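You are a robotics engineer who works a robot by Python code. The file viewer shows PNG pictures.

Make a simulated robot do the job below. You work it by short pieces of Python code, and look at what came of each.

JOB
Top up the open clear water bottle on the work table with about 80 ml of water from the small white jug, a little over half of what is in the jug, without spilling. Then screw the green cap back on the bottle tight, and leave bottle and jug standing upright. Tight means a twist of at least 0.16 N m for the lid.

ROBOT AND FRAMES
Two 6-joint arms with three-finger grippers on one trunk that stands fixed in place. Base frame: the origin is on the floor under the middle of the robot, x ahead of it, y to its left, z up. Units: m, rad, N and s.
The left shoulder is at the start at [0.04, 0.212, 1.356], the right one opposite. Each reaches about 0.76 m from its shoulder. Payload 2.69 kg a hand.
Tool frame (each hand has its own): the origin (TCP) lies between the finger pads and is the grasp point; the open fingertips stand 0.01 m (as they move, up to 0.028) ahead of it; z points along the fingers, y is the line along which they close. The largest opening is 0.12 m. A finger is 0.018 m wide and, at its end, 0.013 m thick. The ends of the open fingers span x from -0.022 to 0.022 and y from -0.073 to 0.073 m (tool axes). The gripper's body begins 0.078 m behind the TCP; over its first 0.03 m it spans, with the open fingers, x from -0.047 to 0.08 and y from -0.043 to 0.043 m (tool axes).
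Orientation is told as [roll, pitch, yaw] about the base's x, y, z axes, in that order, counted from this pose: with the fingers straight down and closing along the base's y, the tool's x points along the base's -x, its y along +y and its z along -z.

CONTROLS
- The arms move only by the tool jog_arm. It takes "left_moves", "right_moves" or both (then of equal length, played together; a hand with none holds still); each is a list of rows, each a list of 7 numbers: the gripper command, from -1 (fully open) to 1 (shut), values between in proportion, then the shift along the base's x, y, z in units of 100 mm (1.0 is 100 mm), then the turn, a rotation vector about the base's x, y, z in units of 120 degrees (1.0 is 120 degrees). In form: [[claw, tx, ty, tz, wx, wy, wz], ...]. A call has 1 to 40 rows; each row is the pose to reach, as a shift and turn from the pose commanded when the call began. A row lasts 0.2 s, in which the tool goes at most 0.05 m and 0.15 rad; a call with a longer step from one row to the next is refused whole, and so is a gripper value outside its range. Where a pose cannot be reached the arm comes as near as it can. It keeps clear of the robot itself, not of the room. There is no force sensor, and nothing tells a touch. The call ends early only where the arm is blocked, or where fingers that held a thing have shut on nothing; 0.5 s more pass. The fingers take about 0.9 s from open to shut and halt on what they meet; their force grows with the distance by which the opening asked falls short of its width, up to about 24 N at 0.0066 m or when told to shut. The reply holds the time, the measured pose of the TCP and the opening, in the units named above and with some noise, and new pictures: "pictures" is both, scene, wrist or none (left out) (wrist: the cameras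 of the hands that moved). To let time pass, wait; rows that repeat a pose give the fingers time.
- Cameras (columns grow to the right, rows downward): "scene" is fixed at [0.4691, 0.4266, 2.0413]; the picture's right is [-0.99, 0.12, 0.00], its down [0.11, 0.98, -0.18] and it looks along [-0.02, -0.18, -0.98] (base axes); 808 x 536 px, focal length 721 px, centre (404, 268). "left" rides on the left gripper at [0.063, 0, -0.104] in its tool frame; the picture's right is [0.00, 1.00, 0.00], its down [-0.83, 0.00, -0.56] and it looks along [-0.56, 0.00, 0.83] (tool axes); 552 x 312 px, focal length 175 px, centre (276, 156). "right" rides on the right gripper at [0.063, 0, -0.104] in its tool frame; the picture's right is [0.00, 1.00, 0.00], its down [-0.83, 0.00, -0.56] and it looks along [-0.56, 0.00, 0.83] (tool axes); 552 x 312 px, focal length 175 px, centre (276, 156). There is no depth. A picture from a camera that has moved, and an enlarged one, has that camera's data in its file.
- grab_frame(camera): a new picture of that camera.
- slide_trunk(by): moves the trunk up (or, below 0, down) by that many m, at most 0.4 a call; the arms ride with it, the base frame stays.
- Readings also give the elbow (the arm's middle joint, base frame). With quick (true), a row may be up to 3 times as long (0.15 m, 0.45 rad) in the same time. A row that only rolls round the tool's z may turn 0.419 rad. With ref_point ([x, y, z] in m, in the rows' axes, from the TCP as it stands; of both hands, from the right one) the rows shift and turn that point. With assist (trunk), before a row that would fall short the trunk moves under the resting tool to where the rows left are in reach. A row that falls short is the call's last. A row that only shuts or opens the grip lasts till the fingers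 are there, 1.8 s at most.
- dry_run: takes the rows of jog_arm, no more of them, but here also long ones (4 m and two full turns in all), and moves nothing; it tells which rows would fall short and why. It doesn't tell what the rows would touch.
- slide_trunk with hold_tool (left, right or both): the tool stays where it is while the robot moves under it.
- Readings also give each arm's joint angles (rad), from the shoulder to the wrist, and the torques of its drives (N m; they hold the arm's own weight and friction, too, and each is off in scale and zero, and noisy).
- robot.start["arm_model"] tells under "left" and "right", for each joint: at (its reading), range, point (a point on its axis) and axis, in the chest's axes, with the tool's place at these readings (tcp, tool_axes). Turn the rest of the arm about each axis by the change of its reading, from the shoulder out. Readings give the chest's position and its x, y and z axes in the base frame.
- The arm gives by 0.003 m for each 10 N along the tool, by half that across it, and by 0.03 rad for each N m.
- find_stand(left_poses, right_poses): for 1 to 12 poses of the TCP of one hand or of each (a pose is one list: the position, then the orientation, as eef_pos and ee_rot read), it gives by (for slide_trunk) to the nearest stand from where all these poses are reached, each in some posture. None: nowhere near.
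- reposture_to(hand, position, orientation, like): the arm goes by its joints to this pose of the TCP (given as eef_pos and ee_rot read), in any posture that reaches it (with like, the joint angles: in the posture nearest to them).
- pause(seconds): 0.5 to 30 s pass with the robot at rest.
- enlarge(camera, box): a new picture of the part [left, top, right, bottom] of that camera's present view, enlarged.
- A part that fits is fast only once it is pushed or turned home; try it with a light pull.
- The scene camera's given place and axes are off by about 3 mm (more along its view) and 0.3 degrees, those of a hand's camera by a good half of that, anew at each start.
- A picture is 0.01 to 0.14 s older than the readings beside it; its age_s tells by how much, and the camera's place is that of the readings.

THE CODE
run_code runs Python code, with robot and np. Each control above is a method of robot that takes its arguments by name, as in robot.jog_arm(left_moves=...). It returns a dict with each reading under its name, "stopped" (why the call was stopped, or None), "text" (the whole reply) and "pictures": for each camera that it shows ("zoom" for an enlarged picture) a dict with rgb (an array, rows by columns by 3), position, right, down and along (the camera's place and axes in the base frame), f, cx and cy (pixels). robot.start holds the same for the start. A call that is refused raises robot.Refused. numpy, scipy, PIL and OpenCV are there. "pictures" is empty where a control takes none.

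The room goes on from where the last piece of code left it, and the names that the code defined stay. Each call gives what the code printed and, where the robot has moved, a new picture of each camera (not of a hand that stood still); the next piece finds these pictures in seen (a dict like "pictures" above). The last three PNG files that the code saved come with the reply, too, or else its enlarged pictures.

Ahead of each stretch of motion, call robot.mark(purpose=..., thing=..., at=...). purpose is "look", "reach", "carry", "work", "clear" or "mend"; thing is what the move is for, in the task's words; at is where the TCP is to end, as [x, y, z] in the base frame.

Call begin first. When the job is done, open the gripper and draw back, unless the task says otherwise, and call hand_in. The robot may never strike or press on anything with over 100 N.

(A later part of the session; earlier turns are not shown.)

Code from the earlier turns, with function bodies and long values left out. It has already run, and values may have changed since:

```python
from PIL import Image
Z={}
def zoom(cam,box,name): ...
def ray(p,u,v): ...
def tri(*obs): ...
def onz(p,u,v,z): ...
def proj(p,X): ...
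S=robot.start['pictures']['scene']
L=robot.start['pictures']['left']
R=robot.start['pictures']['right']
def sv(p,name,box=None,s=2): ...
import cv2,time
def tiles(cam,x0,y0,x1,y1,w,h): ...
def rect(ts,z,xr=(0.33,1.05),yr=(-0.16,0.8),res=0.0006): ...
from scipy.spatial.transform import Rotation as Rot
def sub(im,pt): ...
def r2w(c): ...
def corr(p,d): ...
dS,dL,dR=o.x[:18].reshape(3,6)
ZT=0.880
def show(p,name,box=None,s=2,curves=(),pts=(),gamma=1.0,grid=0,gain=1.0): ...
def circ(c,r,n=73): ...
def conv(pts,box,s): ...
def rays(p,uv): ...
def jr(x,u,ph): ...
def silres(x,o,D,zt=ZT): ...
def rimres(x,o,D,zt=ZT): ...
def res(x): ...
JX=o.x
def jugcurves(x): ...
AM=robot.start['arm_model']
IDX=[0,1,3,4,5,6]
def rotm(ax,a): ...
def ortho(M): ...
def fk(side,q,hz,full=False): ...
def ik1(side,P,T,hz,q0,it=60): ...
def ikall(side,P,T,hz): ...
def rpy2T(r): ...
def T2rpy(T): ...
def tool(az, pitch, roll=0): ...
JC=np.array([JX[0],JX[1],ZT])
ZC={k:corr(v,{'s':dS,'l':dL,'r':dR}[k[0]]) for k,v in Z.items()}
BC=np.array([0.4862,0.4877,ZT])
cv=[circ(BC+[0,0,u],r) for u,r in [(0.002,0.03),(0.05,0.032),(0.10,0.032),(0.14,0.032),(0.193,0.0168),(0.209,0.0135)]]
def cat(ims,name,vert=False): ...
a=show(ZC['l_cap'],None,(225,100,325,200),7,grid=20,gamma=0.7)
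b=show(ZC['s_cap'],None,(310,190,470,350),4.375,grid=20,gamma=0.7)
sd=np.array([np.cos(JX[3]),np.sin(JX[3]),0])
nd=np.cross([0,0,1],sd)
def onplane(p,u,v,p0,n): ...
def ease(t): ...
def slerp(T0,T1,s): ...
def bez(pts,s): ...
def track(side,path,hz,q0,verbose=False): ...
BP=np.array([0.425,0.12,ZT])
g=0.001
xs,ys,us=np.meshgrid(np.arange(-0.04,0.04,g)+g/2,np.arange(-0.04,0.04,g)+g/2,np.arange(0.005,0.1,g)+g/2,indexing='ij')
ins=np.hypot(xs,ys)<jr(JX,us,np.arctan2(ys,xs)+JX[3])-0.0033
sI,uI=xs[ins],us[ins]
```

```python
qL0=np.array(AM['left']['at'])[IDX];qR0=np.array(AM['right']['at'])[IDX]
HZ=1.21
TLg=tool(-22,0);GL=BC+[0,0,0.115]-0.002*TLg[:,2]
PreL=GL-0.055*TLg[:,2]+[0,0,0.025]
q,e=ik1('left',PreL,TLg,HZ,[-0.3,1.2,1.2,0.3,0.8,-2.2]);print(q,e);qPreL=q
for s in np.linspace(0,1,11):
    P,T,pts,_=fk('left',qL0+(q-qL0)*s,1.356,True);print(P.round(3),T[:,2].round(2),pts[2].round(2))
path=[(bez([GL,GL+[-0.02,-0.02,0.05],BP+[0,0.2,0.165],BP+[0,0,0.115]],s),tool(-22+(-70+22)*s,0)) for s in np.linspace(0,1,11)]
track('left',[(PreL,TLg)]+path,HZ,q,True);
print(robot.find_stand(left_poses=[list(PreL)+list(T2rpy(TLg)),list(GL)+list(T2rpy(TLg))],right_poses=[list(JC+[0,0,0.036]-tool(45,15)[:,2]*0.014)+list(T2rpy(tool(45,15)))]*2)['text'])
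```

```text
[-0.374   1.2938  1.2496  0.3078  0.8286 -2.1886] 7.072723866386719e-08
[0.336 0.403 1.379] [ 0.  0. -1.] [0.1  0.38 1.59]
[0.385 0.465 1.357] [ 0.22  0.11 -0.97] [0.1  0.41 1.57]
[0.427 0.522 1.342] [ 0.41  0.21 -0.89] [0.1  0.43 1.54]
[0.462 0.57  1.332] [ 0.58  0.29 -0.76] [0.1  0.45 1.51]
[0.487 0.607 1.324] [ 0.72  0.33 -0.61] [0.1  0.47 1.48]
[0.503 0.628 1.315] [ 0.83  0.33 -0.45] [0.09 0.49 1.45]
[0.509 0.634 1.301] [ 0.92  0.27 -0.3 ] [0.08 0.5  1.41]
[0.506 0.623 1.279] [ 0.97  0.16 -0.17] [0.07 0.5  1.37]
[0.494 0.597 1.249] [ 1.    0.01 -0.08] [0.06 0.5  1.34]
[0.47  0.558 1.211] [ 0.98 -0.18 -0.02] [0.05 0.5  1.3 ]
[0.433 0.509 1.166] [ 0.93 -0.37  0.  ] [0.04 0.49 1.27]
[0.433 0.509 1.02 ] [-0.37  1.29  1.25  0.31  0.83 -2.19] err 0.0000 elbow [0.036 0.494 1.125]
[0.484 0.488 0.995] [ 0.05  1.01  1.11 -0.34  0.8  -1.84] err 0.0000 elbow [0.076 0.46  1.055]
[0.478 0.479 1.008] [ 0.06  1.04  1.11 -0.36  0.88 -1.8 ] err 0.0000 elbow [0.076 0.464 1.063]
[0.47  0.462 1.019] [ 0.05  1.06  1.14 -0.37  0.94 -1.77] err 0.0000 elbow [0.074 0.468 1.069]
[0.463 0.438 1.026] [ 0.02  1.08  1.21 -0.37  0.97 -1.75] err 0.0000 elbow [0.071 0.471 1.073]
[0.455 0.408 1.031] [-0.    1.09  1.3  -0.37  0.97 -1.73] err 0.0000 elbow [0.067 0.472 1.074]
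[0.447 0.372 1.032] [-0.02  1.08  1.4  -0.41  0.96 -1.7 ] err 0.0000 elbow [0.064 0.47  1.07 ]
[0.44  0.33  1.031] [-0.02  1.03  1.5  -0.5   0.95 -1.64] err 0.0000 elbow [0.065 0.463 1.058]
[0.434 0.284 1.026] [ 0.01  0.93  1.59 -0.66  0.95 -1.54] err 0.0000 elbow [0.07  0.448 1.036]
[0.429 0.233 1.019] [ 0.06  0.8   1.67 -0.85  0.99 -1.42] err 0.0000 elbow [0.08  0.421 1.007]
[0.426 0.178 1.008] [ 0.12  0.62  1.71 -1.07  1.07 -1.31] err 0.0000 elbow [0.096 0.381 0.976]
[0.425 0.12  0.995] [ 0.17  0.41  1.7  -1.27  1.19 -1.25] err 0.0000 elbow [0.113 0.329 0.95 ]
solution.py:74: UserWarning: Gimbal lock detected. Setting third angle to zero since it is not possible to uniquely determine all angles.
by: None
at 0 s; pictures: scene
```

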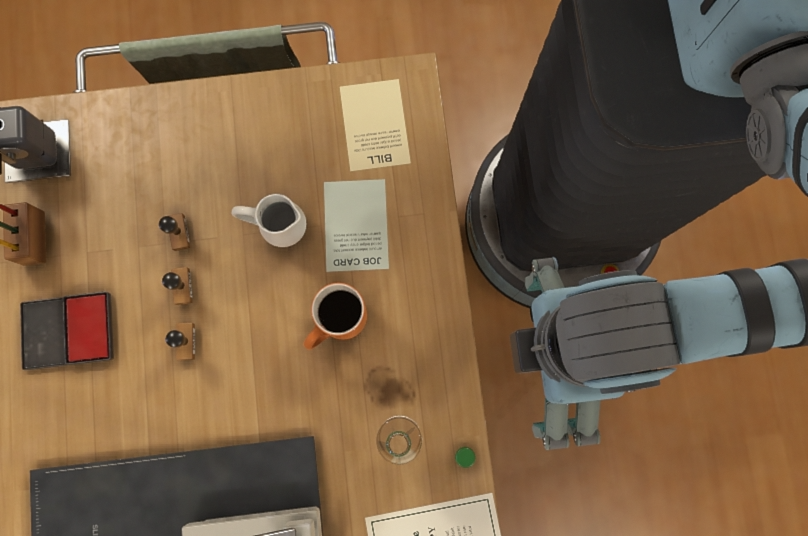

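```python
import warnings;warnings.filterwarnings('ignore')
def pose6(P,T): return [float(a) for a in list(P)+list(T2rpy(T))]
print('L',robot.find_stand(left_poses=[pose6(PreL,TLg),pose6(GL,TLg)])['text'])
for az in (42,45,48,52,56):
    T=tool(az,15);print(az,robot.find_stand(right_poses=[pose6(JC+[0,0,0.036]-T[:,2]*0.014,T)])['text'])
CMD={'left':[np.array([0.3360,0.4032,1.3792]),rpy2T([0,-0.003,0.0]),-1.0],'right':[np.array([0.552,-0.2125,1.136]),rpy2T([0,0,0]),-1.0]}
def rows(side,path,base=None):
    P0,T0,g0=base or CMD[side];out=[]
    for it in path:
        P,T=it[0],it[1];g=it[2] if len(it)>2 else g0
        out.append([float(g)]+[float(a) for a in (P-P0)*10]+[float(a) for a in Rot.from_matrix(T@T0.T).as_rotvec()/np.radians(120)])
    return out
dz=np.array([0,0,1.356-HZ])
for az in (43,45,48):
    T=tool(az,15);G=JC+[0,0,0.036]-T[:,2]*0.014+dz;Pre=G-0.07*T[:,2]
    P0,T0,_=CMD['right']
    path=[(bez([P0,Pre-0.06*T[:,2]+[0,0,0.03],Pre],s),slerp(T0,T,s)) for s in np.linspace(0,1,25)[1:]]+[(Pre+(G-Pre)*s,T) for s in (0.33,0.66,1)]
    print(az,robot.dry_run(right_moves=rows('right',path))['text'])
track('right',path,1.356,qR0,True);
```

```text
L by: -0.1
42 by: None
45 by: None
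48 by: None
52 by: None
56 by: -0.4
43 right hand would fall short: row 21, 22, 23, 24, 25, 26, 27 (row 21: the arm would meet the robot's body; short by 0.01 m and 0.14 rad; the last pose is in reach with the trunk moved by -0.45 m; with assist the robot looks for a place from which the rows are in reach)
45 right hand would fall short: row 21, 22, 23, 24, 25, 26, 27 (row 21: the arm would meet the robot's body; short by 0.004 m and 0.052 rad; the last pose is in reach with the trunk moved by -0.45 m; with assist the robot looks for a place from which the rows are in reach)
48 right hand would fall short: row 22, 23, 24, 25, 26, 27 (row 22: the arm would meet the robot's body; short by 0.003 m and 0.052 rad; the last pose is in reach with the trunk moved by -0.4 m; with assist the robot looks for a place from which the rows are in reach)
[ 0.551 -0.193  1.135] [ 1.24 -0.01  0.73  0.06 -2.    0.12] err 0.0000 elbow [ 0.326 -0.209  1.287]
[ 0.55  -0.173  1.135] [ 1.26 -0.02  0.68  0.13 -1.98  0.23] err 0.0000 elbow [ 0.327 -0.206  1.293]
[ 0.55  -0.155  1.134] [ 1.27 -0.03  0.63  0.2  -1.95  0.34] err 0.0000 elbow [ 0.328 -0.203  1.297]
[ 0.549 -0.137  1.133] [ 1.28 -0.04  0.6   0.26 -1.93  0.44] err 0.0000 elbow [ 0.328 -0.201  1.299]
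[ 0.549 -0.12   1.132] [ 1.28 -0.04  0.58  0.33 -1.9   0.55] err 0.0000 elbow [ 0.328 -0.199  1.298]
[ 0.549 -0.103  1.13 ] [ 1.26 -0.05  0.59  0.4  -1.88  0.65] err 0.0000 elbow [ 0.327 -0.198  1.294]
[ 0.549 -0.087  1.129] [ 1.24 -0.06  0.61  0.46 -1.86  0.75] err 0.0000 elbow [ 0.326 -0.196  1.288]
[ 0.55  -0.072  1.127] [ 1.21 -0.06  0.64  0.52 -1.84  0.85] err 0.0000 elbow [ 0.323 -0.195  1.279]
[ 0.55  -0.058  1.125] [ 1.17 -0.07  0.69  0.58 -1.81  0.95] err 0.0000 elbow [ 0.32  -0.193  1.268]
[ 0.551 -0.044  1.124] [ 1.13 -0.07  0.74  0.63 -1.78  1.05] err 0.0000 elbow [ 0.316 -0.191  1.256]
[ 0.552 -0.031  1.122] [ 1.08 -0.08  0.79  0.68 -1.74  1.15] err 0.0000 elbow [ 0.311 -0.189  1.244]
[ 0.553 -0.019  1.12 ] [ 1.03 -0.09  0.85  0.72 -1.7   1.24] err 0.0000 elbow [ 0.305 -0.187  1.231]
[ 0.554 -0.007  1.117] [ 0.99 -0.1   0.9   0.75 -1.65  1.33] err 0.0000 elbow [ 0.298 -0.184  1.218]
[0.555 0.004 1.115] [ 0.94 -0.11  0.96  0.78 -1.6   1.42] err 0.0000 elbow [ 0.291 -0.181  1.206]
[0.557 0.014 1.112] [ 0.89 -0.12  1.01  0.8  -1.54  1.5 ] err 0.0000 elbow [ 0.283 -0.177  1.194]
[0.559 0.023 1.11 ] [ 0.84 -0.14  1.05  0.81 -1.48  1.57] err 0.0000 elbow [ 0.274 -0.173  1.182]
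[0.561 0.032 1.107] [ 0.79 -0.15  1.09  0.82 -1.41  1.65] err 0.0000 elbow [ 0.265 -0.168  1.171]
[0.563 0.04  1.104] [ 0.74 -0.17  1.13  0.82 -1.34  1.71] err 0.0000 elbow [ 0.255 -0.162  1.162]
[0.565 0.048 1.101] [ 0.69 -0.19  1.16  0.82 -1.26  1.78] err 0.0000 elbow [ 0.245 -0.156  1.153]
[0.567 0.055 1.098] [ 0.65 -0.22  1.19  0.81 -1.18  1.84] err 0.0000 elbow [ 0.235 -0.149  1.145]
[0.57  0.061 1.095] [ 0.61 -0.24  1.2   0.8  -1.1   1.9 ] err 0.0000 elbow [ 0.226 -0.142  1.139]
[0.573 0.066 1.091] [ 0.57 -0.27  1.22  0.78 -1.02  1.96] err 0.0000 elbow [ 0.216 -0.134  1.133]
[0.576 0.071 1.087] [ 0.54 -0.3   1.22  0.77 -0.93  2.01] err 0.0000 elbow [ 0.207 -0.126  1.13 ]
[0.579 0.074 1.084] [ 0.51 -0.33  1.22  0.75 -0.84  2.07] err 0.0000 elbow [ 0.199 -0.119  1.127]
[0.594 0.091 1.078] [ 0.59 -0.34  1.05  0.8  -0.75  2.  ] err 0.0000 elbow [ 0.216 -0.115  1.141]
[0.609 0.108 1.072] [ 0.69 -0.35  0.83  0.89 -0.64  1.9 ] err 0.0000 elbow [ 0.236 -0.112  1.161]
[0.624 0.125 1.066] [ 0.87 -0.35  0.46  1.18 -0.5   1.61] err 0.0000 elbow [ 0.267 -0.111  1.199]
at 0 s; pictures: scene
```

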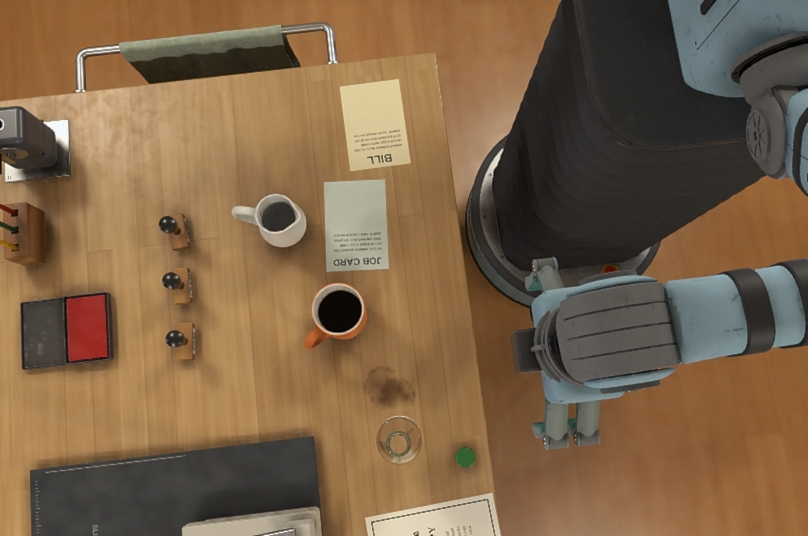

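```python
import re
def firstfail(txt):
    m=re.search(r'row (\d+)',txt);return int(m.group(1)) if (m and 'fall short' in txt and 'would fall short:' in txt) else None
t0=time.time()
for q1 in (0.2,0.4,0.6,0.8,1.0,1.1,1.2,1.3,1.4,1.5,1.7):
    qa=np.array([q1,0,0.7,0.5,-1.0,1.0]);path=[fk('right',qR0+(qa-qR0)*s,1.356) for s in np.linspace(0,1,16)[1:]]
    rs=np.arange(-0.1,-0.401,-0.015)
    path+=[fk('right',qa+[0,r,0,0,0,0],1.356) for r in rs]
    t=robot.dry_run(right_moves=rows('right',path))['text'];k=firstfail(t)
    print(q1,None if k is None else (rs[k-16] if k>15 else 'early'),t[t.find('('):][:110] if k else t,round(time.time()-t0))
```

```text
0.2 -0.19 (row 22: the arm would meet the robot's body; short by 0.004 m and 0.0 rad; no clear posture reaches the last  0
0.4 -0.20500000000000002 (row 23: the arm would meet the robot's body; short by 0.005 m and 0.0 rad; no clear posture reaches the last  1
0.6 -0.28 (row 28: the arm would meet the robot's body; short by 0.013 m and 0.017 rad; no clear posture reaches the las 1
0.8 -0.32499999999999996 (row 31: the arm would meet the robot's body; short by 0.005 m and 0.0 rad; the last pose is in reach with the 1
1.0 -0.37 (row 34: the arm would meet the robot's body; short by 0.007 m and 0.017 rad; the last pose is in reach with t 2
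1.1 -0.385 (row 35: the arm would meet the robot's body; short by 0.004 m and 0.0 rad; the last pose is in reach with the 2
1.2 None every row is in reach 2
1.3 None every row is in reach 2
1.4 None every row is in reach 2
1.5 None every row is in reach 2
1.7 None every row is in reach 2
at 0 s; pictures: scene
```

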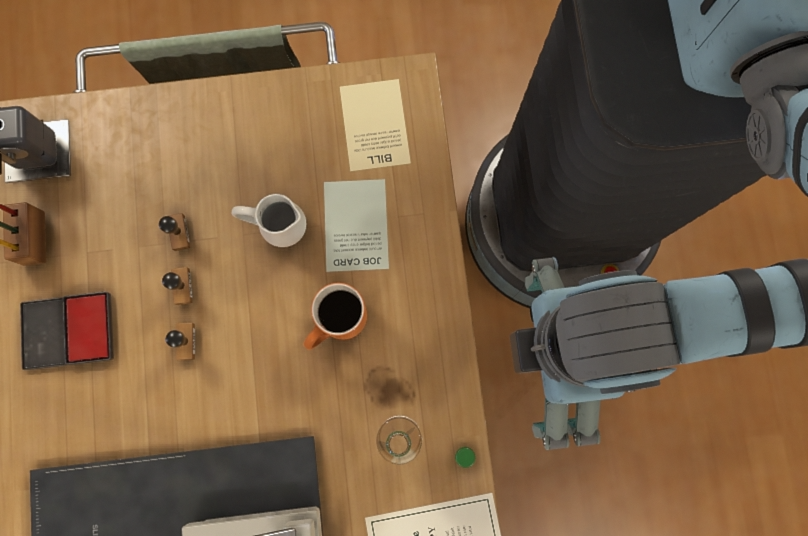

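```python
def rlim(q1): return np.interp(q1,[0.2,0.4,0.6,0.8,1.0,1.1,1.2],[-0.178,-0.192,-0.237,-0.31,-0.352,-0.374,-0.4])
JG=JC+[0,0,0.036]
def Rapp(az,pt,back,daz): 
    T=tool(az+daz,pt);return (JG-T[:,2]*(0.015+back),T)
for az in (51,52,53,54):
  for hz in (1.17,1.18,1.19):
    dz=np.array([0,0,1.356-hz]);P0,T0,_=CMD['right']
    app=[Rapp(az,15,0.07*s,10*s) for s in np.linspace(1,0,8)]
    lift=[(Rapp(az,15,0,6*s)[0]+[0,-0.02*s*s,0.03*s],tool(az+6*s,15)) for s in np.linspace(0,1,6)[1:]]
    Pre,Tp=app[0]
    path=[(bez([P0,Pre+dz],s),slerp(T0,Tp,s)) for s in np.linspace(0,1,22)[1:-1]]+[(P+dz,T) for P,T in app+lift]
    Q,E=track('right',path,1.356,qR0)
    print(az,hz,robot.dry_run(right_moves=rows('right',path))['text'][:150],Q[27].round(2),'margin',(Q[:,1]-rlim(Q[:,0]))[20:].min().round(3),E.max().round(4))
for az in (-22,-26,-30):
    T=tool(az,0);G=BC+[0,0,0.115]-0.002*T[:,2]
    print(az,[ (ik1('left',G-b*T[:,2],T,1.18,qPreL)[0].round(2),round(ik1('left',G-b*T[:,2],T,1.18,qPreL)[1],4)) for b in (0.055,0.04,0)])
```

```text
51 1.17 right hand would fall short: row 3, 4, 5, 6, 7, 8, 9, 10, 11, 12, 13, 14, 15, 16, 17, 18, 19, 26, 27, 28, 29, 30 (row 3: the arm is stretched; short b [ 0.9   0.03  0.06 -2.86 -2.01 -3.  ] margin 0.357 1.1839
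51 1.18 right hand would fall short: row 3, 4, 5, 6, 7, 8, 9, 10, 11, 12, 13, 14, 15, 16, 17, 18, 19, 26, 27, 28, 29, 30 (row 3: the arm is stretched; short b [ 0.84 -0.35  0.64  0.97 -0.64  1.84] margin -0.028 0.0247
51 1.19 right hand would fall short: row 3, 4, 5, 6, 7, 8, 9, 10, 11, 12, 13, 14, 15, 16, 17, 18, 19, 27, 28, 29 (row 3: the arm is stretched; short by 0.004  [ 2.97 -0.4   0.03  1.38 -1.83 -3.  ] margin -0.001 1.1376
52 1.17 right hand would fall short: row 3, 4, 5, 6, 7, 8, 9, 10, 11, 12, 13, 14, 15, 16, 17, 18, 19, 20, 21, 27, 28, 29 (row 3: the arm is stretched; short b [ 0.85 -0.34  0.67  0.94 -0.68  1.88] margin -0.024 0.032
52 1.18 right hand would fall short: row 3, 4, 5, 6, 7, 8, 9, 10, 11, 12, 13, 14, 15, 16, 17, 18, 19, 20, 28 (row 3: the arm is stretched; short by 0.005 m an [ 0.86 -0.34  0.61  1.01 -0.65  1.8 ] margin -0.016 0.0279
52 1.19 right hand would fall short: row 3, 4, 5, 6, 7, 8, 9, 10, 11, 12, 13, 14, 15, 16, 17, 18, 19, 20, 21 (row 3: the arm is stretched; short by 0.005 m an [ 0.65  0.02  0.56 -2.86 -1.77 -3.  ] margin 0.271 1.2954
53 1.17 right hand would fall short: row 3, 4, 5, 6, 7, 8, 9, 10, 11, 12, 13, 14, 15, 16, 17, 18, 19, 20, 21, 22, 28 (row 3: the arm is stretched; short by 0. [ 0.87 -0.34  0.64  0.98 -0.69  1.85] margin -0.012 0.0519
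53 1.18 right hand would fall short: row 3, 4, 5, 6, 7, 8, 9, 10, 11, 12, 13, 14, 15, 16, 17, 18, 19, 20, 21 (row 3: the arm is stretched; short by 0.005 m an [ 2.97 -0.39  0.03 -2.86 -2.01 -1.27] margin 0.015 1.189
53 1.19 right hand would fall short: row 3, 4, 5, 6, 7, 8, 9, 10, 11, 12, 13, 14, 15, 16, 17, 18, 19, 20, 21, 22 (row 3: the arm is stretched; short by 0.005  [ 0.91 -0.32  0.47  1.14 -0.63  1.66] margin 0.009 0.0304
54 1.17 right hand would fall short: row 3, 4, 5, 6, 7, 8, 9, 10, 11, 12, 13, 14, 15, 16, 17, 18, 19, 20, 21, 22, 23, 24 (row 3: the arm is stretched; short b [ 2.97 -0.37  0.03 -2.86 -2.01 -1.28] margin 0.033 1.2879
54 1.18 right hand would fall short: row 3, 4, 5, 6, 7, 8, 9, 10, 11, 12, 13, 14, 15, 16, 17, 18, 19, 20, 21, 22, 23, 24 (row 3: the arm is stretched; short b [ 2.97 -0.4   0.03  1.46 -1.96 -3.  ] margin -0.001 1.0171
54 1.19 right hand would fall short: row 3, 4, 5, 6, 7, 8, 9, 10, 11, 12, 13, 14, 15, 16, 17, 18, 19, 20, 21, 22, 23, 24 (row 3: the arm is stretched; short b [ 2.97 -0.4   0.03  1.53 -2.   -3.  ] margin -0.001 1.0248
-22 [(array([-0.41,  1.33,  1.26,  0.37,  0.83, -2.22]), np.float64(0.0)), (array([-0.28,  1.25,  1.25,  0.18,  0.78, -2.1 ]), np.float64(0.0)), (array([-0.01,  1.1 ,  1.21, -0.25,  0.72, -1.83]), np.float64(0.0))]
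-26 [(array([-0.21,  1.23,  1.12,  0.03,  0.94, -1.99]), np.float64(0.0)), (array([-0.12,  1.18,  1.12, -0.09,  0.92, -1.92]), np.float64(0.0)), (array([ 0.1 ,  1.06,  1.09, -0.39,  0.88, -1.75]), np.float64(0.0))]
-30 [(array([-0.  ,  1.15,  0.95, -0.23,  1.11, -1.84]), np.float64(0.0)), (array([ 0.06,  1.12,  0.96, -0.3 ,  1.09, -1.8 ]), np.float64(0.0)), (array([ 0.22,  1.02,  0.96, -0.51,  1.05, -1.7 ]), np.float64(0.0))]
at 0 s; pictures: scene
```

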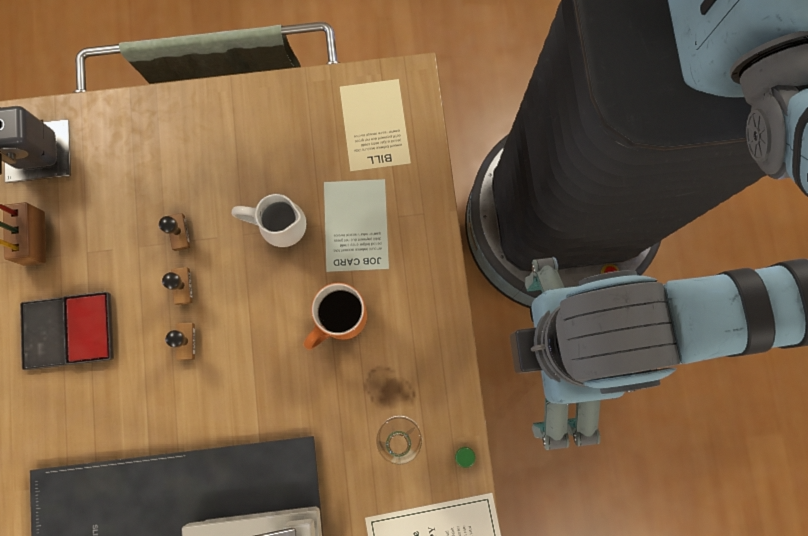

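```python
HZ=1.19
z=zoom('right',[80,115,300,239],'r_thumb')
def toolcam(p):
    q=dict(p);a=np.arctan2(0.5561,0.8311)
    q['position']=np.array([0.063,0,-0.104]);q['right']=np.array([0,1.,0]);q['down']=np.array([-np.cos(a),0,-np.sin(a)]);q['along']=np.array([-np.sin(a),0,np.cos(a)]);return q
tc=toolcam(z)
pad=np.array([[-.009,-.06,.01],[.009,-.06,.01],[.009,-.06,-.026],[-.009,-.06,-.026],[-.009,-.06,.01]])
t=np.linspace(0,6.3,40);kn=np.stack([0*t+0.0115,-0.072+0.009*np.cos(t),-0.04+0.009*np.sin(t)],1)
show(tc,'a.png',s=2.5,curves=[pad,kn],grid=50,gamma=0.7)
Tj0=np.stack([sd,nd,[0,0,1]],1)   # jug frame: s,n,u
Pg,Tg=Rapp(52.5,15,0,0)
def grasp_rel(Pg,Tg,JC,Tj): return Tj.T@(Pg-JC),Tj.T@Tg
REL=grasp_rel(Pg,Tg,JC,Tj0);LIP=np.array([0.038,0,0.1])
def jugT(psi,th): return rotm([0,0,1],np.radians(psi))@rotm([0,1,0],np.radians(th))
def Rpose(lip,psi,th):
    Tj=jugT(psi,th);return lip+Tj@(REL[0]-LIP),Tj@REL[1]
for mouth in ([0.47,0.07,1.09],[0.5,0.09,1.09],[0.53,0.1,1.09]):
  for psi in (150,165,180):
    out=[]
    for th in (30,49,65):
        P,T=Rpose(np.array(mouth)+[0,0,0.01],psi,th);q,e=ik1('right',P,T,HZ,[0.9,-0.2,0.9,1.2,-0.9,0.8]);out.append((q.round(2).tolist(),round(e,3),round(q[1]-rlim(q[0]),2)))
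    print(mouth,psi,*out)
```

```text
[0.47, 0.07, 1.09] 150 ([0.25, -0.4, 2.02, 0.4, -1.06, 1.85], np.float64(0.065), np.float64(-0.22)) ([0.26, -0.4, 1.97, 0.58, -0.92, 1.47], np.float64(0.043), np.float64(-0.22)) ([0.28, -0.4, 1.92, 0.77, -0.84, 1.13], np.float64(0.024), np.float64(-0.22))
[0.47, 0.07, 1.09] 165 ([0.41, -0.35, 1.84, 0.73, -1.14, 1.86], np.float64(0.0), np.float64(-0.16)) ([0.42, -0.32, 1.78, 0.9, -1.01, 1.46], np.float64(0.0), np.float64(-0.12)) ([0.44, -0.29, 1.72, 1.09, -0.94, 1.1], np.float64(0.0), np.float64(-0.09))
[0.47, 0.07, 1.09] 180 ([0.57, -0.22, 1.58, 1.04, -1.23, 1.74], np.float64(0.0), np.float64(0.01)) ([0.59, -0.21, 1.5, 1.21, -1.13, 1.33], np.float64(0.0), np.float64(0.02)) ([0.62, -0.2, 1.43, 1.38, -1.09, 0.96], np.float64(0.0), np.float64(0.04))
[0.5, 0.09, 1.09] 150 ([0.34, -0.4, 1.86, 0.37, -0.97, 1.86], np.float64(0.071), np.float64(-0.21)) ([0.35, -0.4, 1.8, 0.57, -0.82, 1.46], np.float64(0.049), np.float64(-0.21)) ([0.38, -0.4, 1.75, 0.78, -0.75, 1.09], np.float64(0.03), np.float64(-0.21))
[0.5, 0.09, 1.09] 165 ([0.5, -0.37, 1.66, 0.72, -1.06, 1.81], np.float64(0.0), np.float64(-0.15)) ([0.52, -0.34, 1.6, 0.92, -0.93, 1.4], np.float64(0.0), np.float64(-0.12)) ([0.54, -0.31, 1.53, 1.12, -0.88, 1.01], np.float64(0.0), np.float64(-0.09))
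[0.5, 0.09, 1.09] 180 ([0.68, -0.25, 1.38, 1.05, -1.15, 1.65], np.float64(0.0), np.float64(0.02)) ([0.7, -0.24, 1.29, 1.24, -1.06, 1.22], np.float64(0.0), np.float64(0.04)) ([0.74, -0.22, 1.2, 1.43, -1.04, 0.84], np.float64(0.0), np.float64(0.06))
[0.53, 0.1, 1.09] 150 ([0.44, -0.4, 1.69, 0.38, -0.87, 1.89], np.float64(0.059), np.float64(-0.2)) ([0.46, -0.4, 1.63, 0.59, -0.73, 1.47], np.float64(0.038), np.float64(-0.2)) ([0.48, -0.4, 1.58, 0.83, -0.66, 1.06], np.float64(0.019), np.float64(-0.19))
[0.53, 0.1, 1.09] 165 ([0.6, -0.35, 1.48, 0.76, -0.97, 1.77], np.float64(0.0), np.float64(-0.11)) ([0.62, -0.33, 1.41, 0.98, -0.85, 1.33], np.float64(0.0), np.float64(-0.08)) ([0.65, -0.3, 1.33, 1.2, -0.81, 0.91], np.float64(0.0), np.float64(-0.05))
[0.53, 0.1, 1.09] 180 ([0.8, -0.24, 1.15, 1.11, -1.08, 1.55], np.float64(0.0), np.float64(0.06)) ([0.83, -0.23, 1.04, 1.33, -1.0, 1.09], np.float64(0.0), np.float64(0.08)) ([0.88, -0.22, 0.92, 1.53, -1.0, 0.67], np.float64(0.0), np.float64(0.11))
at 0 s; pictures: a.png
```

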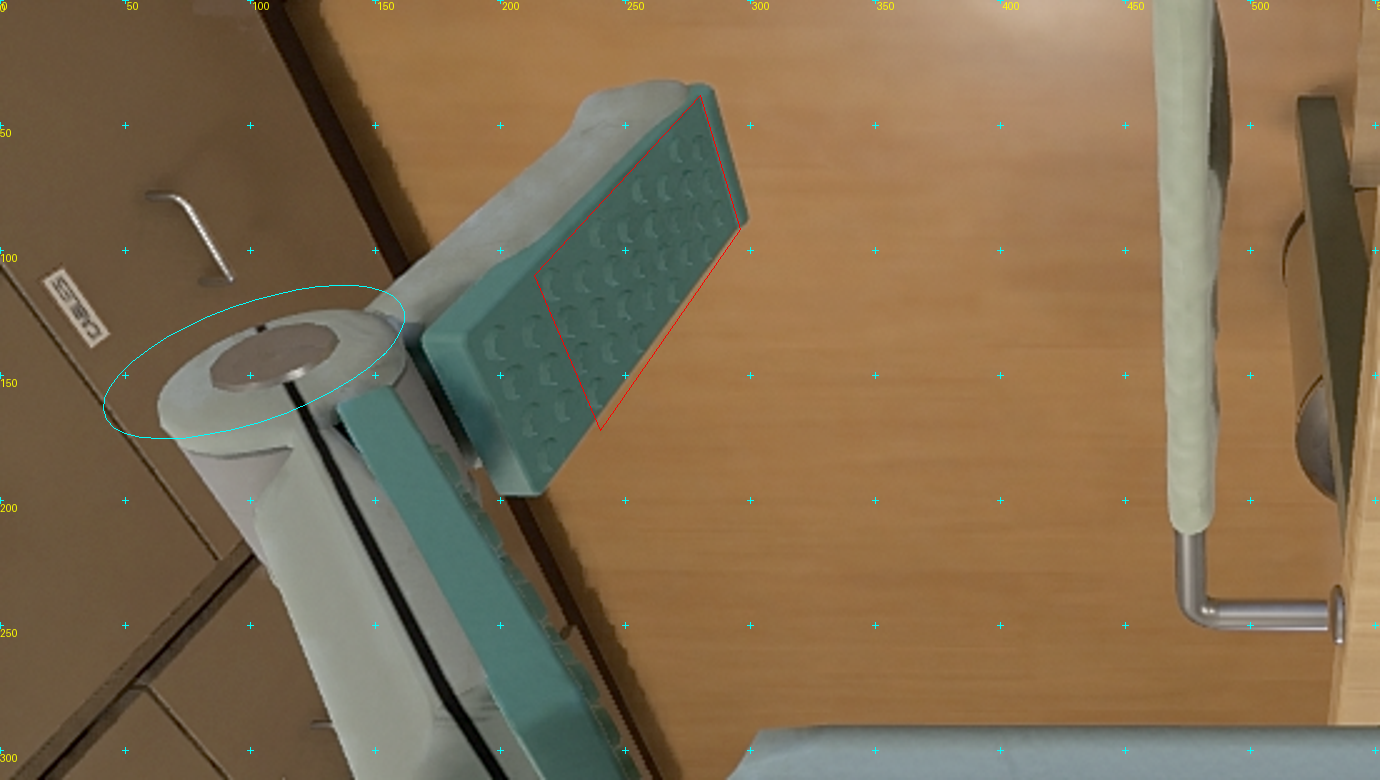

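```python
TLg=tool(-26,0);GL=BC+[0,0,0.115]-0.002*TLg[:,2]
PreL=GL-0.06*TLg[:,2]+[0,0,0.02]
qPreL,e=ik1('left',PreL,TLg,HZ,qPreL);print(qPreL,e,np.abs(rpy2T(T2rpy(TLg))-TLg).max())
up=np.array([0,0,1.356-HZ])
LOG=[]
def q6(r,side): return np.array(r[side+'_joint angles'])[IDX]
def report(r,sides=('left','right')):
    global LAST
    LAST=r;LOG.append(({k:v for k,v in r.items() if k!='pictures'},{s:[np.copy(a) for a in CMD[s]] for s in CMD}))
    print('t',r['time'],'stopped',r['stopped'],'chest',r['chest position'])
    for s in sides:
        P,T,g=CMD[s]
        print(s,'pos',np.array(r[s+'_eef_pos']),'err',np.array(r[s+'_eef_pos'])-P,'rot err',Rot.from_matrix(rpy2T(r[s+'_ee_rot'])@T.T).as_rotvec(),'w',r[s+'_gripper_width'],'\n   q',q6(r,s),'tq',np.array(r[s+'_joint torques'])[IDX])
def fl(a): return [float(x) for x in a]
assert e<1e-4 and qPreL[1]<1.45
robot.mark(purpose='reach',thing='clear water bottle',at=fl(GL))
r=robot.reposture_to(hand='left',position=fl(PreL+up),orientation=fl(T2rpy(TLg)),like=fl(np.insert(qPreL,2,0)))
CMD['left']=[PreL+up,TLg,-1.0];report(r);print(r['text'])
```

```text
[-0.2925  1.297   1.1541  0.1624  0.9425 -2.0435] 4.681448932205453e-08 2.220446049250313e-16
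t 3.1 stopped None chest [0.0, -0.0006, 1.3554]
left pos [0.4311 0.5138 1.1802] err [ 0.0006 -0.0011 -0.0008] rot err [-0.0028  0.0005 -0.0006] w 0.1201 
   q [-0.3    1.3    1.159  0.175  0.942 -2.049] tq [ 5.55 12.73  0.25  1.15  0.69  0.03]
right pos [ 0.5517 -0.2134  1.1357] err [-0.0003 -0.0009 -0.0003] rot err [0.    0.001 0.   ] w 0.12 
   q [ 1.218  0.     0.791  0.    -2.009  0.   ] tq [16.31 -0.8   4.85 -0.04 -0.04  0.01]
time: 3.1
left_eef_pos: [0.4311, 0.5138, 1.1802]
left_ee_rot: [1.843, 1.568, -1.753]
left_gripper_width: 0.1201
left_joint angles: [-0.3, 1.3, 0.0, 1.159, 0.175, 0.942, -2.049]
left_joint torques: [5.55, 12.73, -0.13, 0.25, 1.15, 0.69, 0.03]
left_elbow: [0.0422, 0.4966, 1.2743]
right_eef_pos: [0.5517, -0.2134, 1.1357]
right_ee_rot: [0.0, 0.001, 0.0]
right_gripper_width: 0.12
right_joint angles: [1.218, 0.0, 0.0, 0.791, 0.0, -2.009, 0.0]
right_joint torques: [16.31, -0.8, 1.08, 4.85, -0.04, -0.04, 0.01]
right_elbow: [0.3252, -0.214, 1.2795]
trunk travel left (down, up): [-0.483, 0.014]
chest position: [0.0, -0.0006, 1.3554]
chest axes: [[1.0, 0.0, -0.0003], [0.0, 1.0, -0.0001], [0.0003, 0.0001, 1.0]]
at 3 s; pictures: scene, left
```

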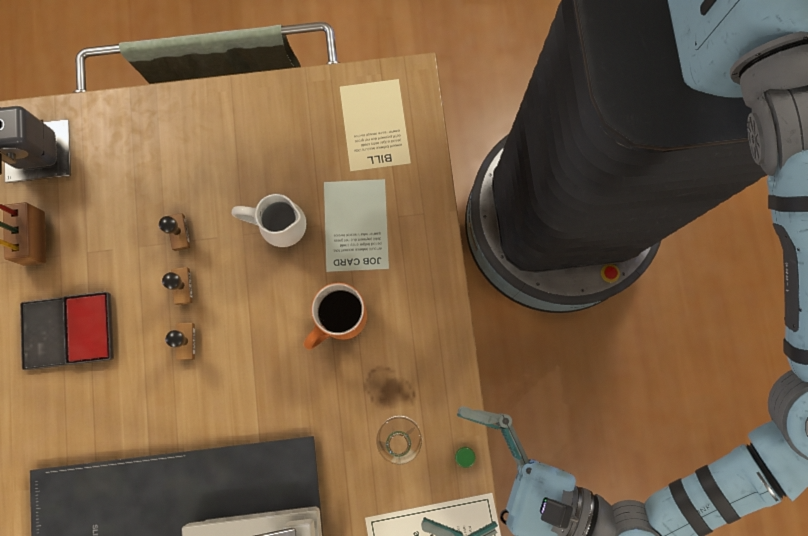

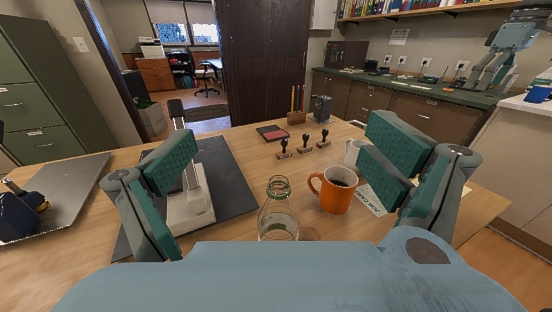

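```python
def camrel(p,P,T):
    M=ortho(np.stack([p['right'],p['down'],p['along']],1));tc=toolcam(p);M0=np.stack([tc['right'],tc['down'],tc['along']],1)
    return T.T@(p['position']-P),Rot.from_matrix(T.T@M@M0.T).as_rotvec()
z=zoom('left',[210,168,348,246],'l_b1');zr=robot.grab_frame(camera='right')['pictures']['right']
r=LAST;st=robot.start
print('L now vs reading',camrel(z,np.array(r['left_eef_pos']),rpy2T(r['left_ee_rot'])),'vs cmd',camrel(z,*CMD['left'][:2]))
print('L start vs reading',camrel(L,np.array(st['left_eef_pos']),rpy2T(st['left_ee_rot'])))
print('R now',camrel(zr,np.array(r['right_eef_pos']),rpy2T(r['right_ee_rot'])))
print('R start',camrel(R,np.array(st['right_eef_pos']),rpy2T(st['right_ee_rot'])))
cv=[circ(BC+[0,0,u],r_) for u,r_ in [(0.1086,0.032),(0.136,0.0315),(0.193,0.0168),(0.209,0.013)]]
cat([show(z,None,(170,20,390,312),3.3,curves=cv),show(z,None,(170,20,390,312),3.3,grid=25,gain=1.3)],'a.png')
z=zoom('left',[270,120,408,198],'l_j1');show(z,'b.png',s=2,curves=jugcurves(JX),grid=50)
```

```text
L now vs reading (array([ 0.0631, -0.0008, -0.1045]), array([0.0002, 0.0015, 0.0034])) vs cmd (array([ 0.0622, -0.0004, -0.1035]), array([-0.0005,  0.0023,  0.0007]))
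L start vs reading (array([ 0.0629, -0.0012, -0.1031]), array([-0.0011,  0.0007,  0.0072]))
R now (array([ 0.0628,  0.0025, -0.1043]), array([-0.0002, -0.0006, -0.0042]))
R start (array([ 0.0629,  0.0024, -0.1042]), array([-0.0004, -0.001 , -0.0042]))
at 3 s; pictures: a.png, b.png
```

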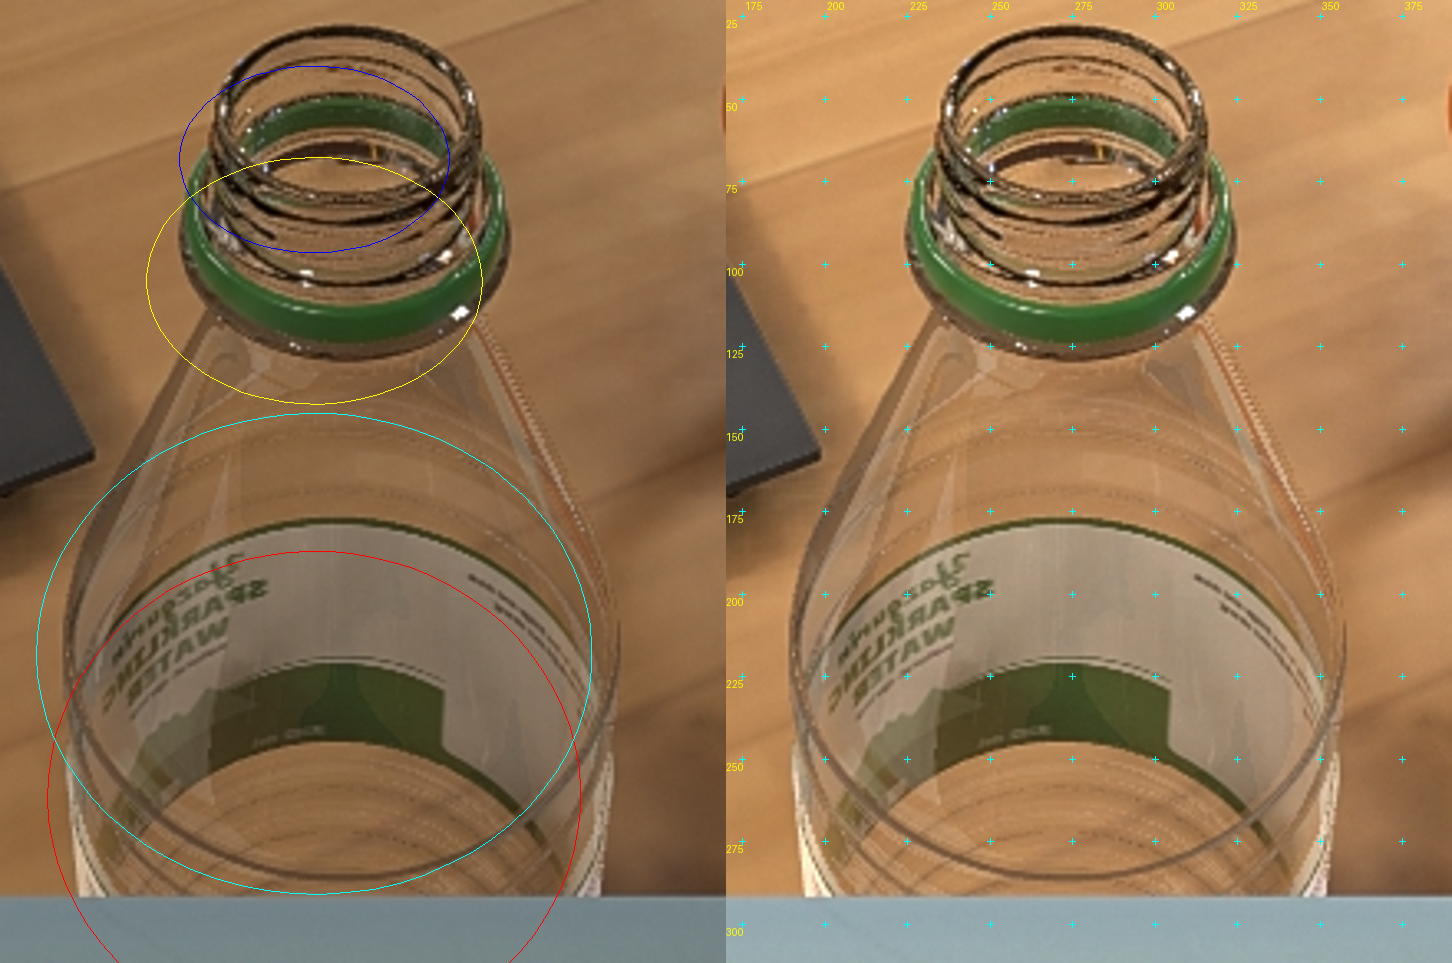

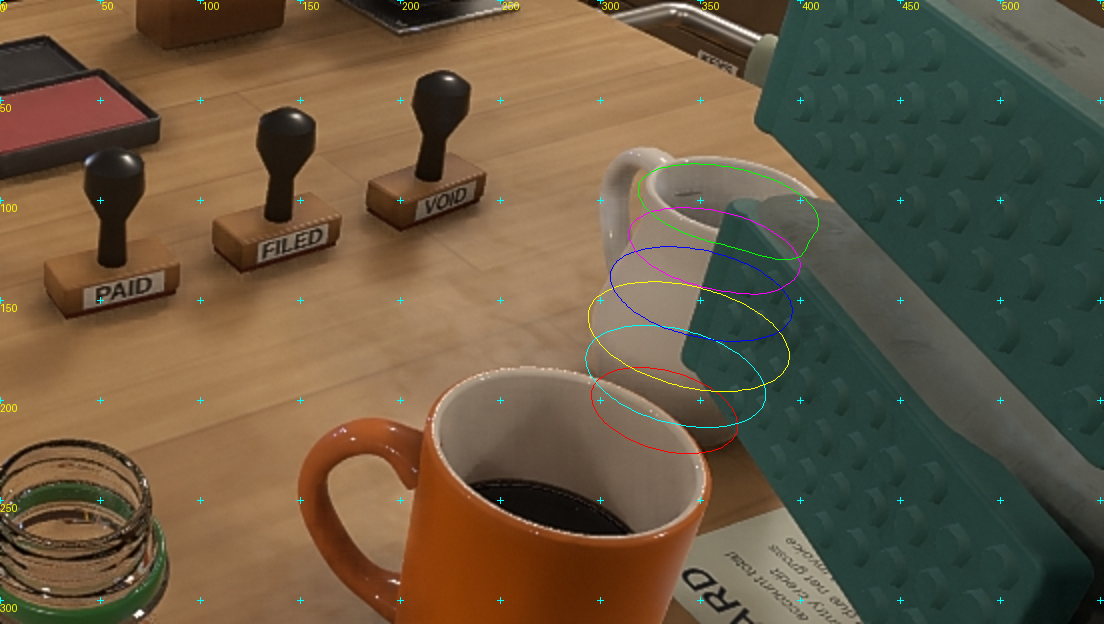

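```python
zoom('scene',[335,395,470,484],'s_bot3')
def trunk(by,hold=None):
    r=robot.slide_trunk(by=float(by),hold_tool=hold) if hold else robot.slide_trunk(by=float(by))
    for s in CMD:
        if hold not in (s,'both'): CMD[s][0]=CMD[s][0]+[0,0,by]
    report(r);return r
robot.mark(purpose='reach',thing='clear water bottle',at=fl(GL))
r=trunk(HZ-1.356)
z=zoom('left',[170,0,382,120],'l_b2');z2=zoom('left',[170,100,382,220],'l_b3')
cv=[circ(BC+[0,0,u],r_) for u,r_ in [(0.06,0.032),(0.1086,0.032),(0.136,0.0315),(0.193,0.0168),(0.209,0.013)]]
cat([show(z,None,(150,0,410,312),3,curves=cv),show(z,None,(150,0,410,312),3,grid=25,gain=1.3)],'a.png')
show(z2,'b.png',(130,0,430,312),3,grid=25,gain=1.3)
```

```text
t 5.7 stopped None chest [0.0004, 0.0007, 1.1884]
left pos [0.4294 0.5156 1.0152] err [-0.0011  0.0007  0.0002] rot err [-0.0017 -0.0005  0.0004] w 0.1201 
   q [-0.297  1.3    1.157  0.171  0.941 -2.047] tq [ 5.61 12.85  0.31  1.05  0.68  0.05]
right pos [ 0.5523 -0.2127  0.9704] err [ 0.0003 -0.0002  0.0004] rot err [0.    0.001 0.   ] w 0.12 
   q [ 1.22   0.     0.789  0.    -2.011  0.   ] tq [15.83 -0.21  5.14 -0.03  0.03  0.01]
at 6 s; pictures: scene, right, left, a.png, b.png
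```

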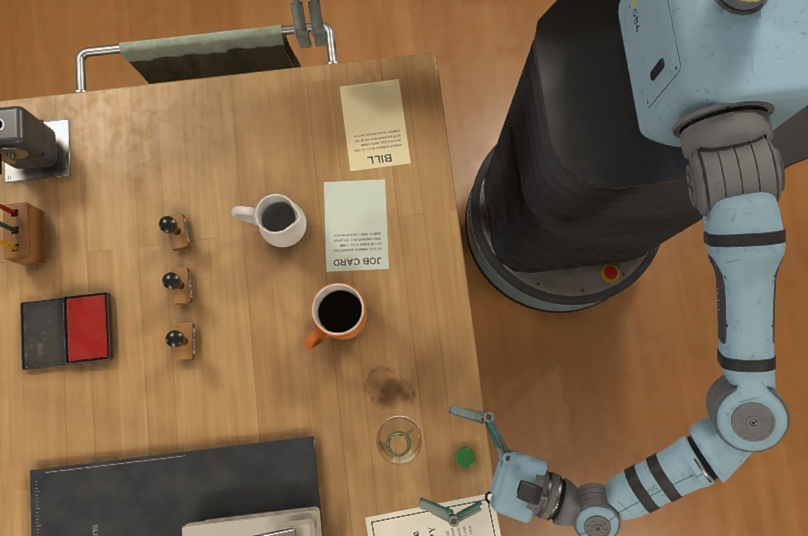

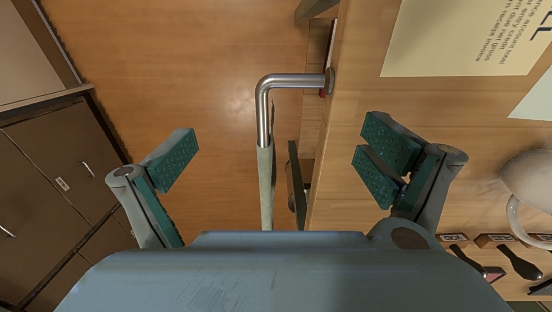

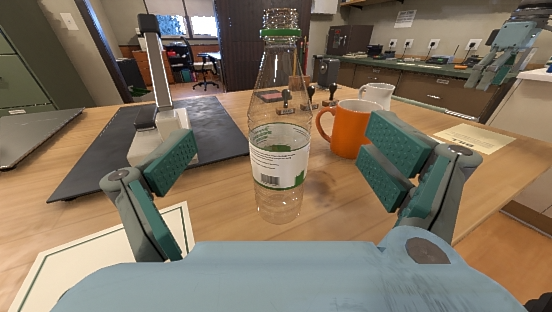

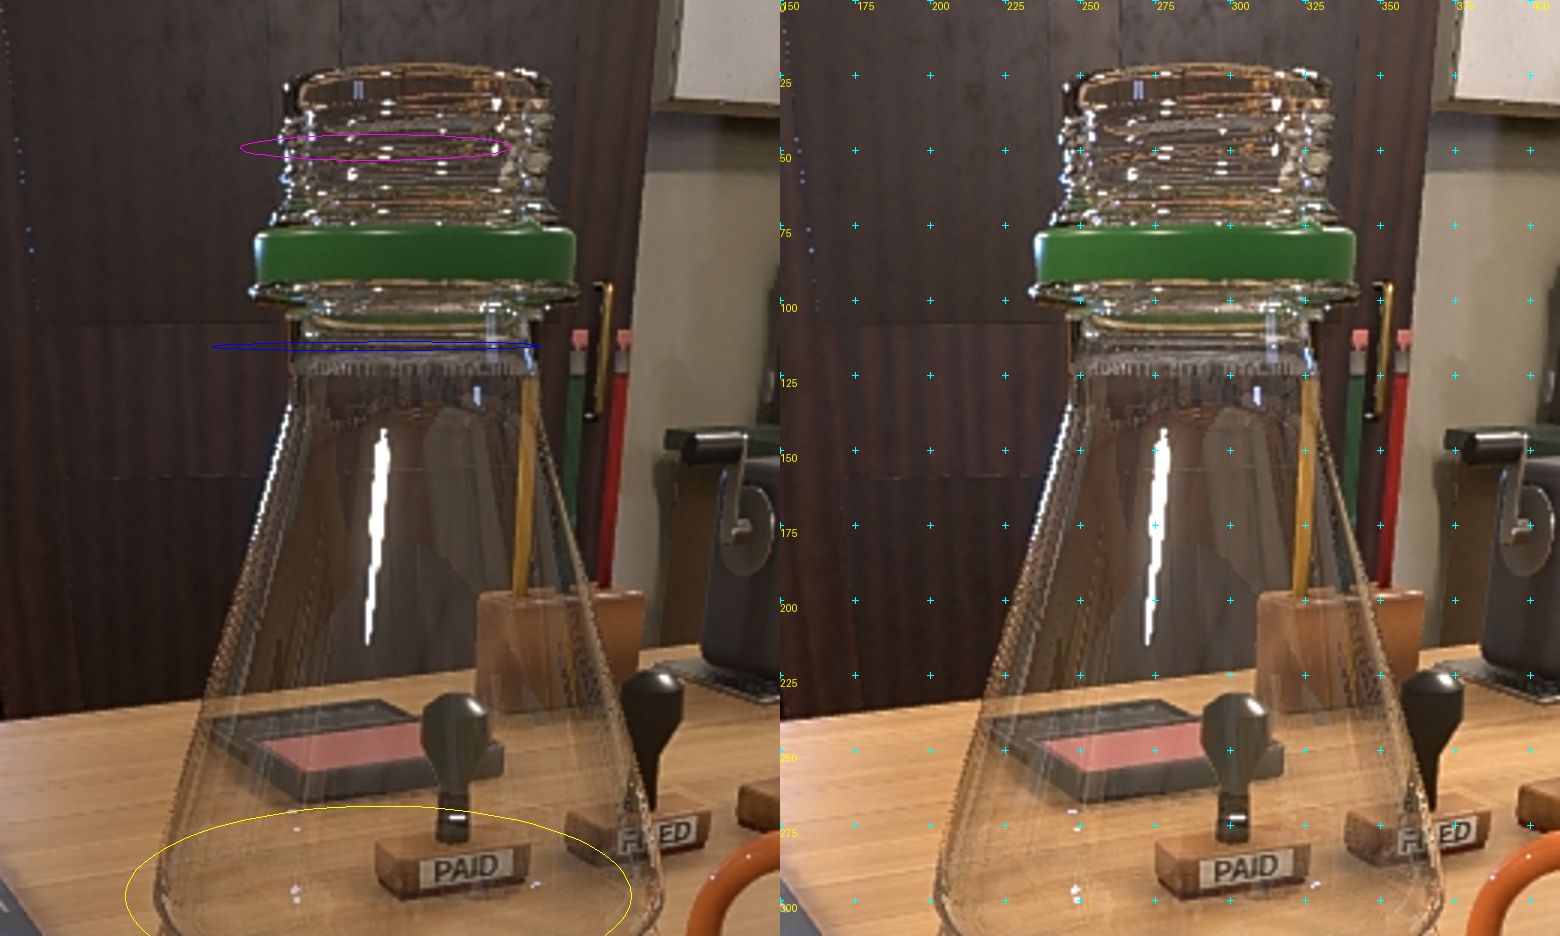

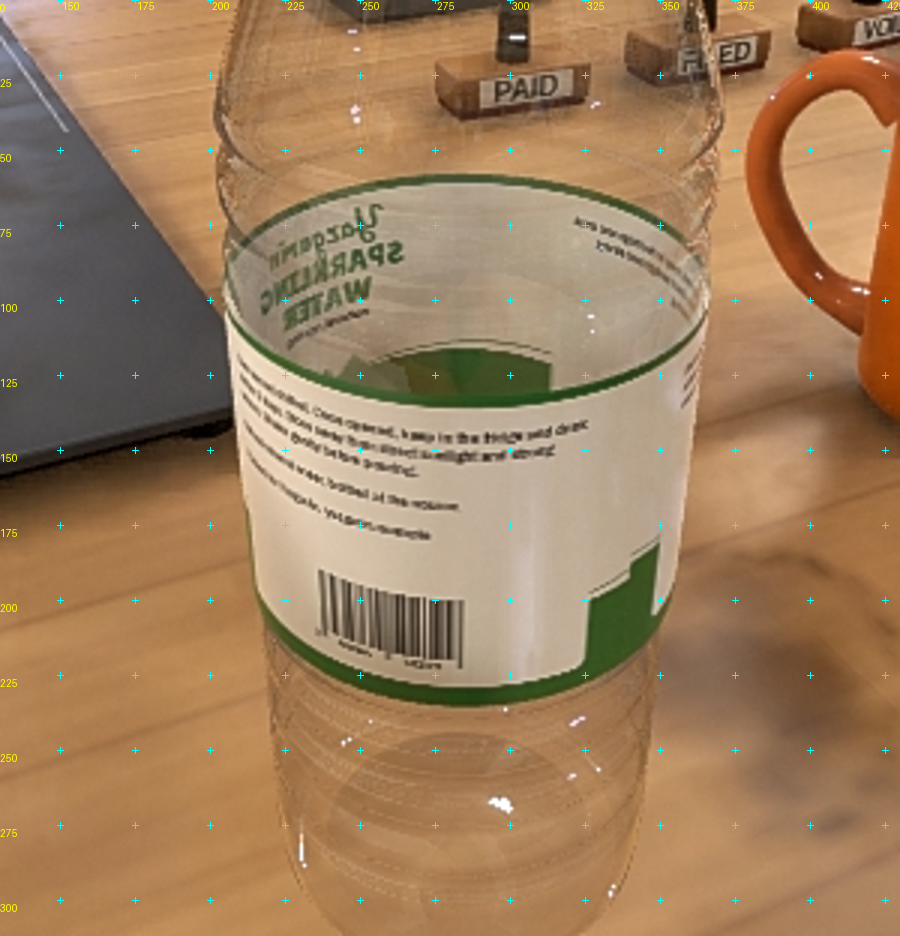

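```python
z=zoom('left',[215,160,345,233],'l_b4');show(z,'a.png',(120,0,430,312),3,grid=25,gain=1.2)
z=zoom('right',[400,140,552,255],'r_j2');show(z,'b.png',s=2.5,curves=jugcurves(JX),grid=25)
z=zoom('right',[370,40,552,143],'r_p2');
z=zoom('left',[235,0,327,52],'l_neck');show(z,'c.png',(150,20,410,312),3,grid=25,gain=1.2)
zoom('left',[420,112,526,172],'l_p2');zoom('left',[100,185,230,258],'l_p3');zoom('left',[25,220,117,272],'l_p4');
```

```text
at 6 s; pictures: a.png, b.png, c.png
```

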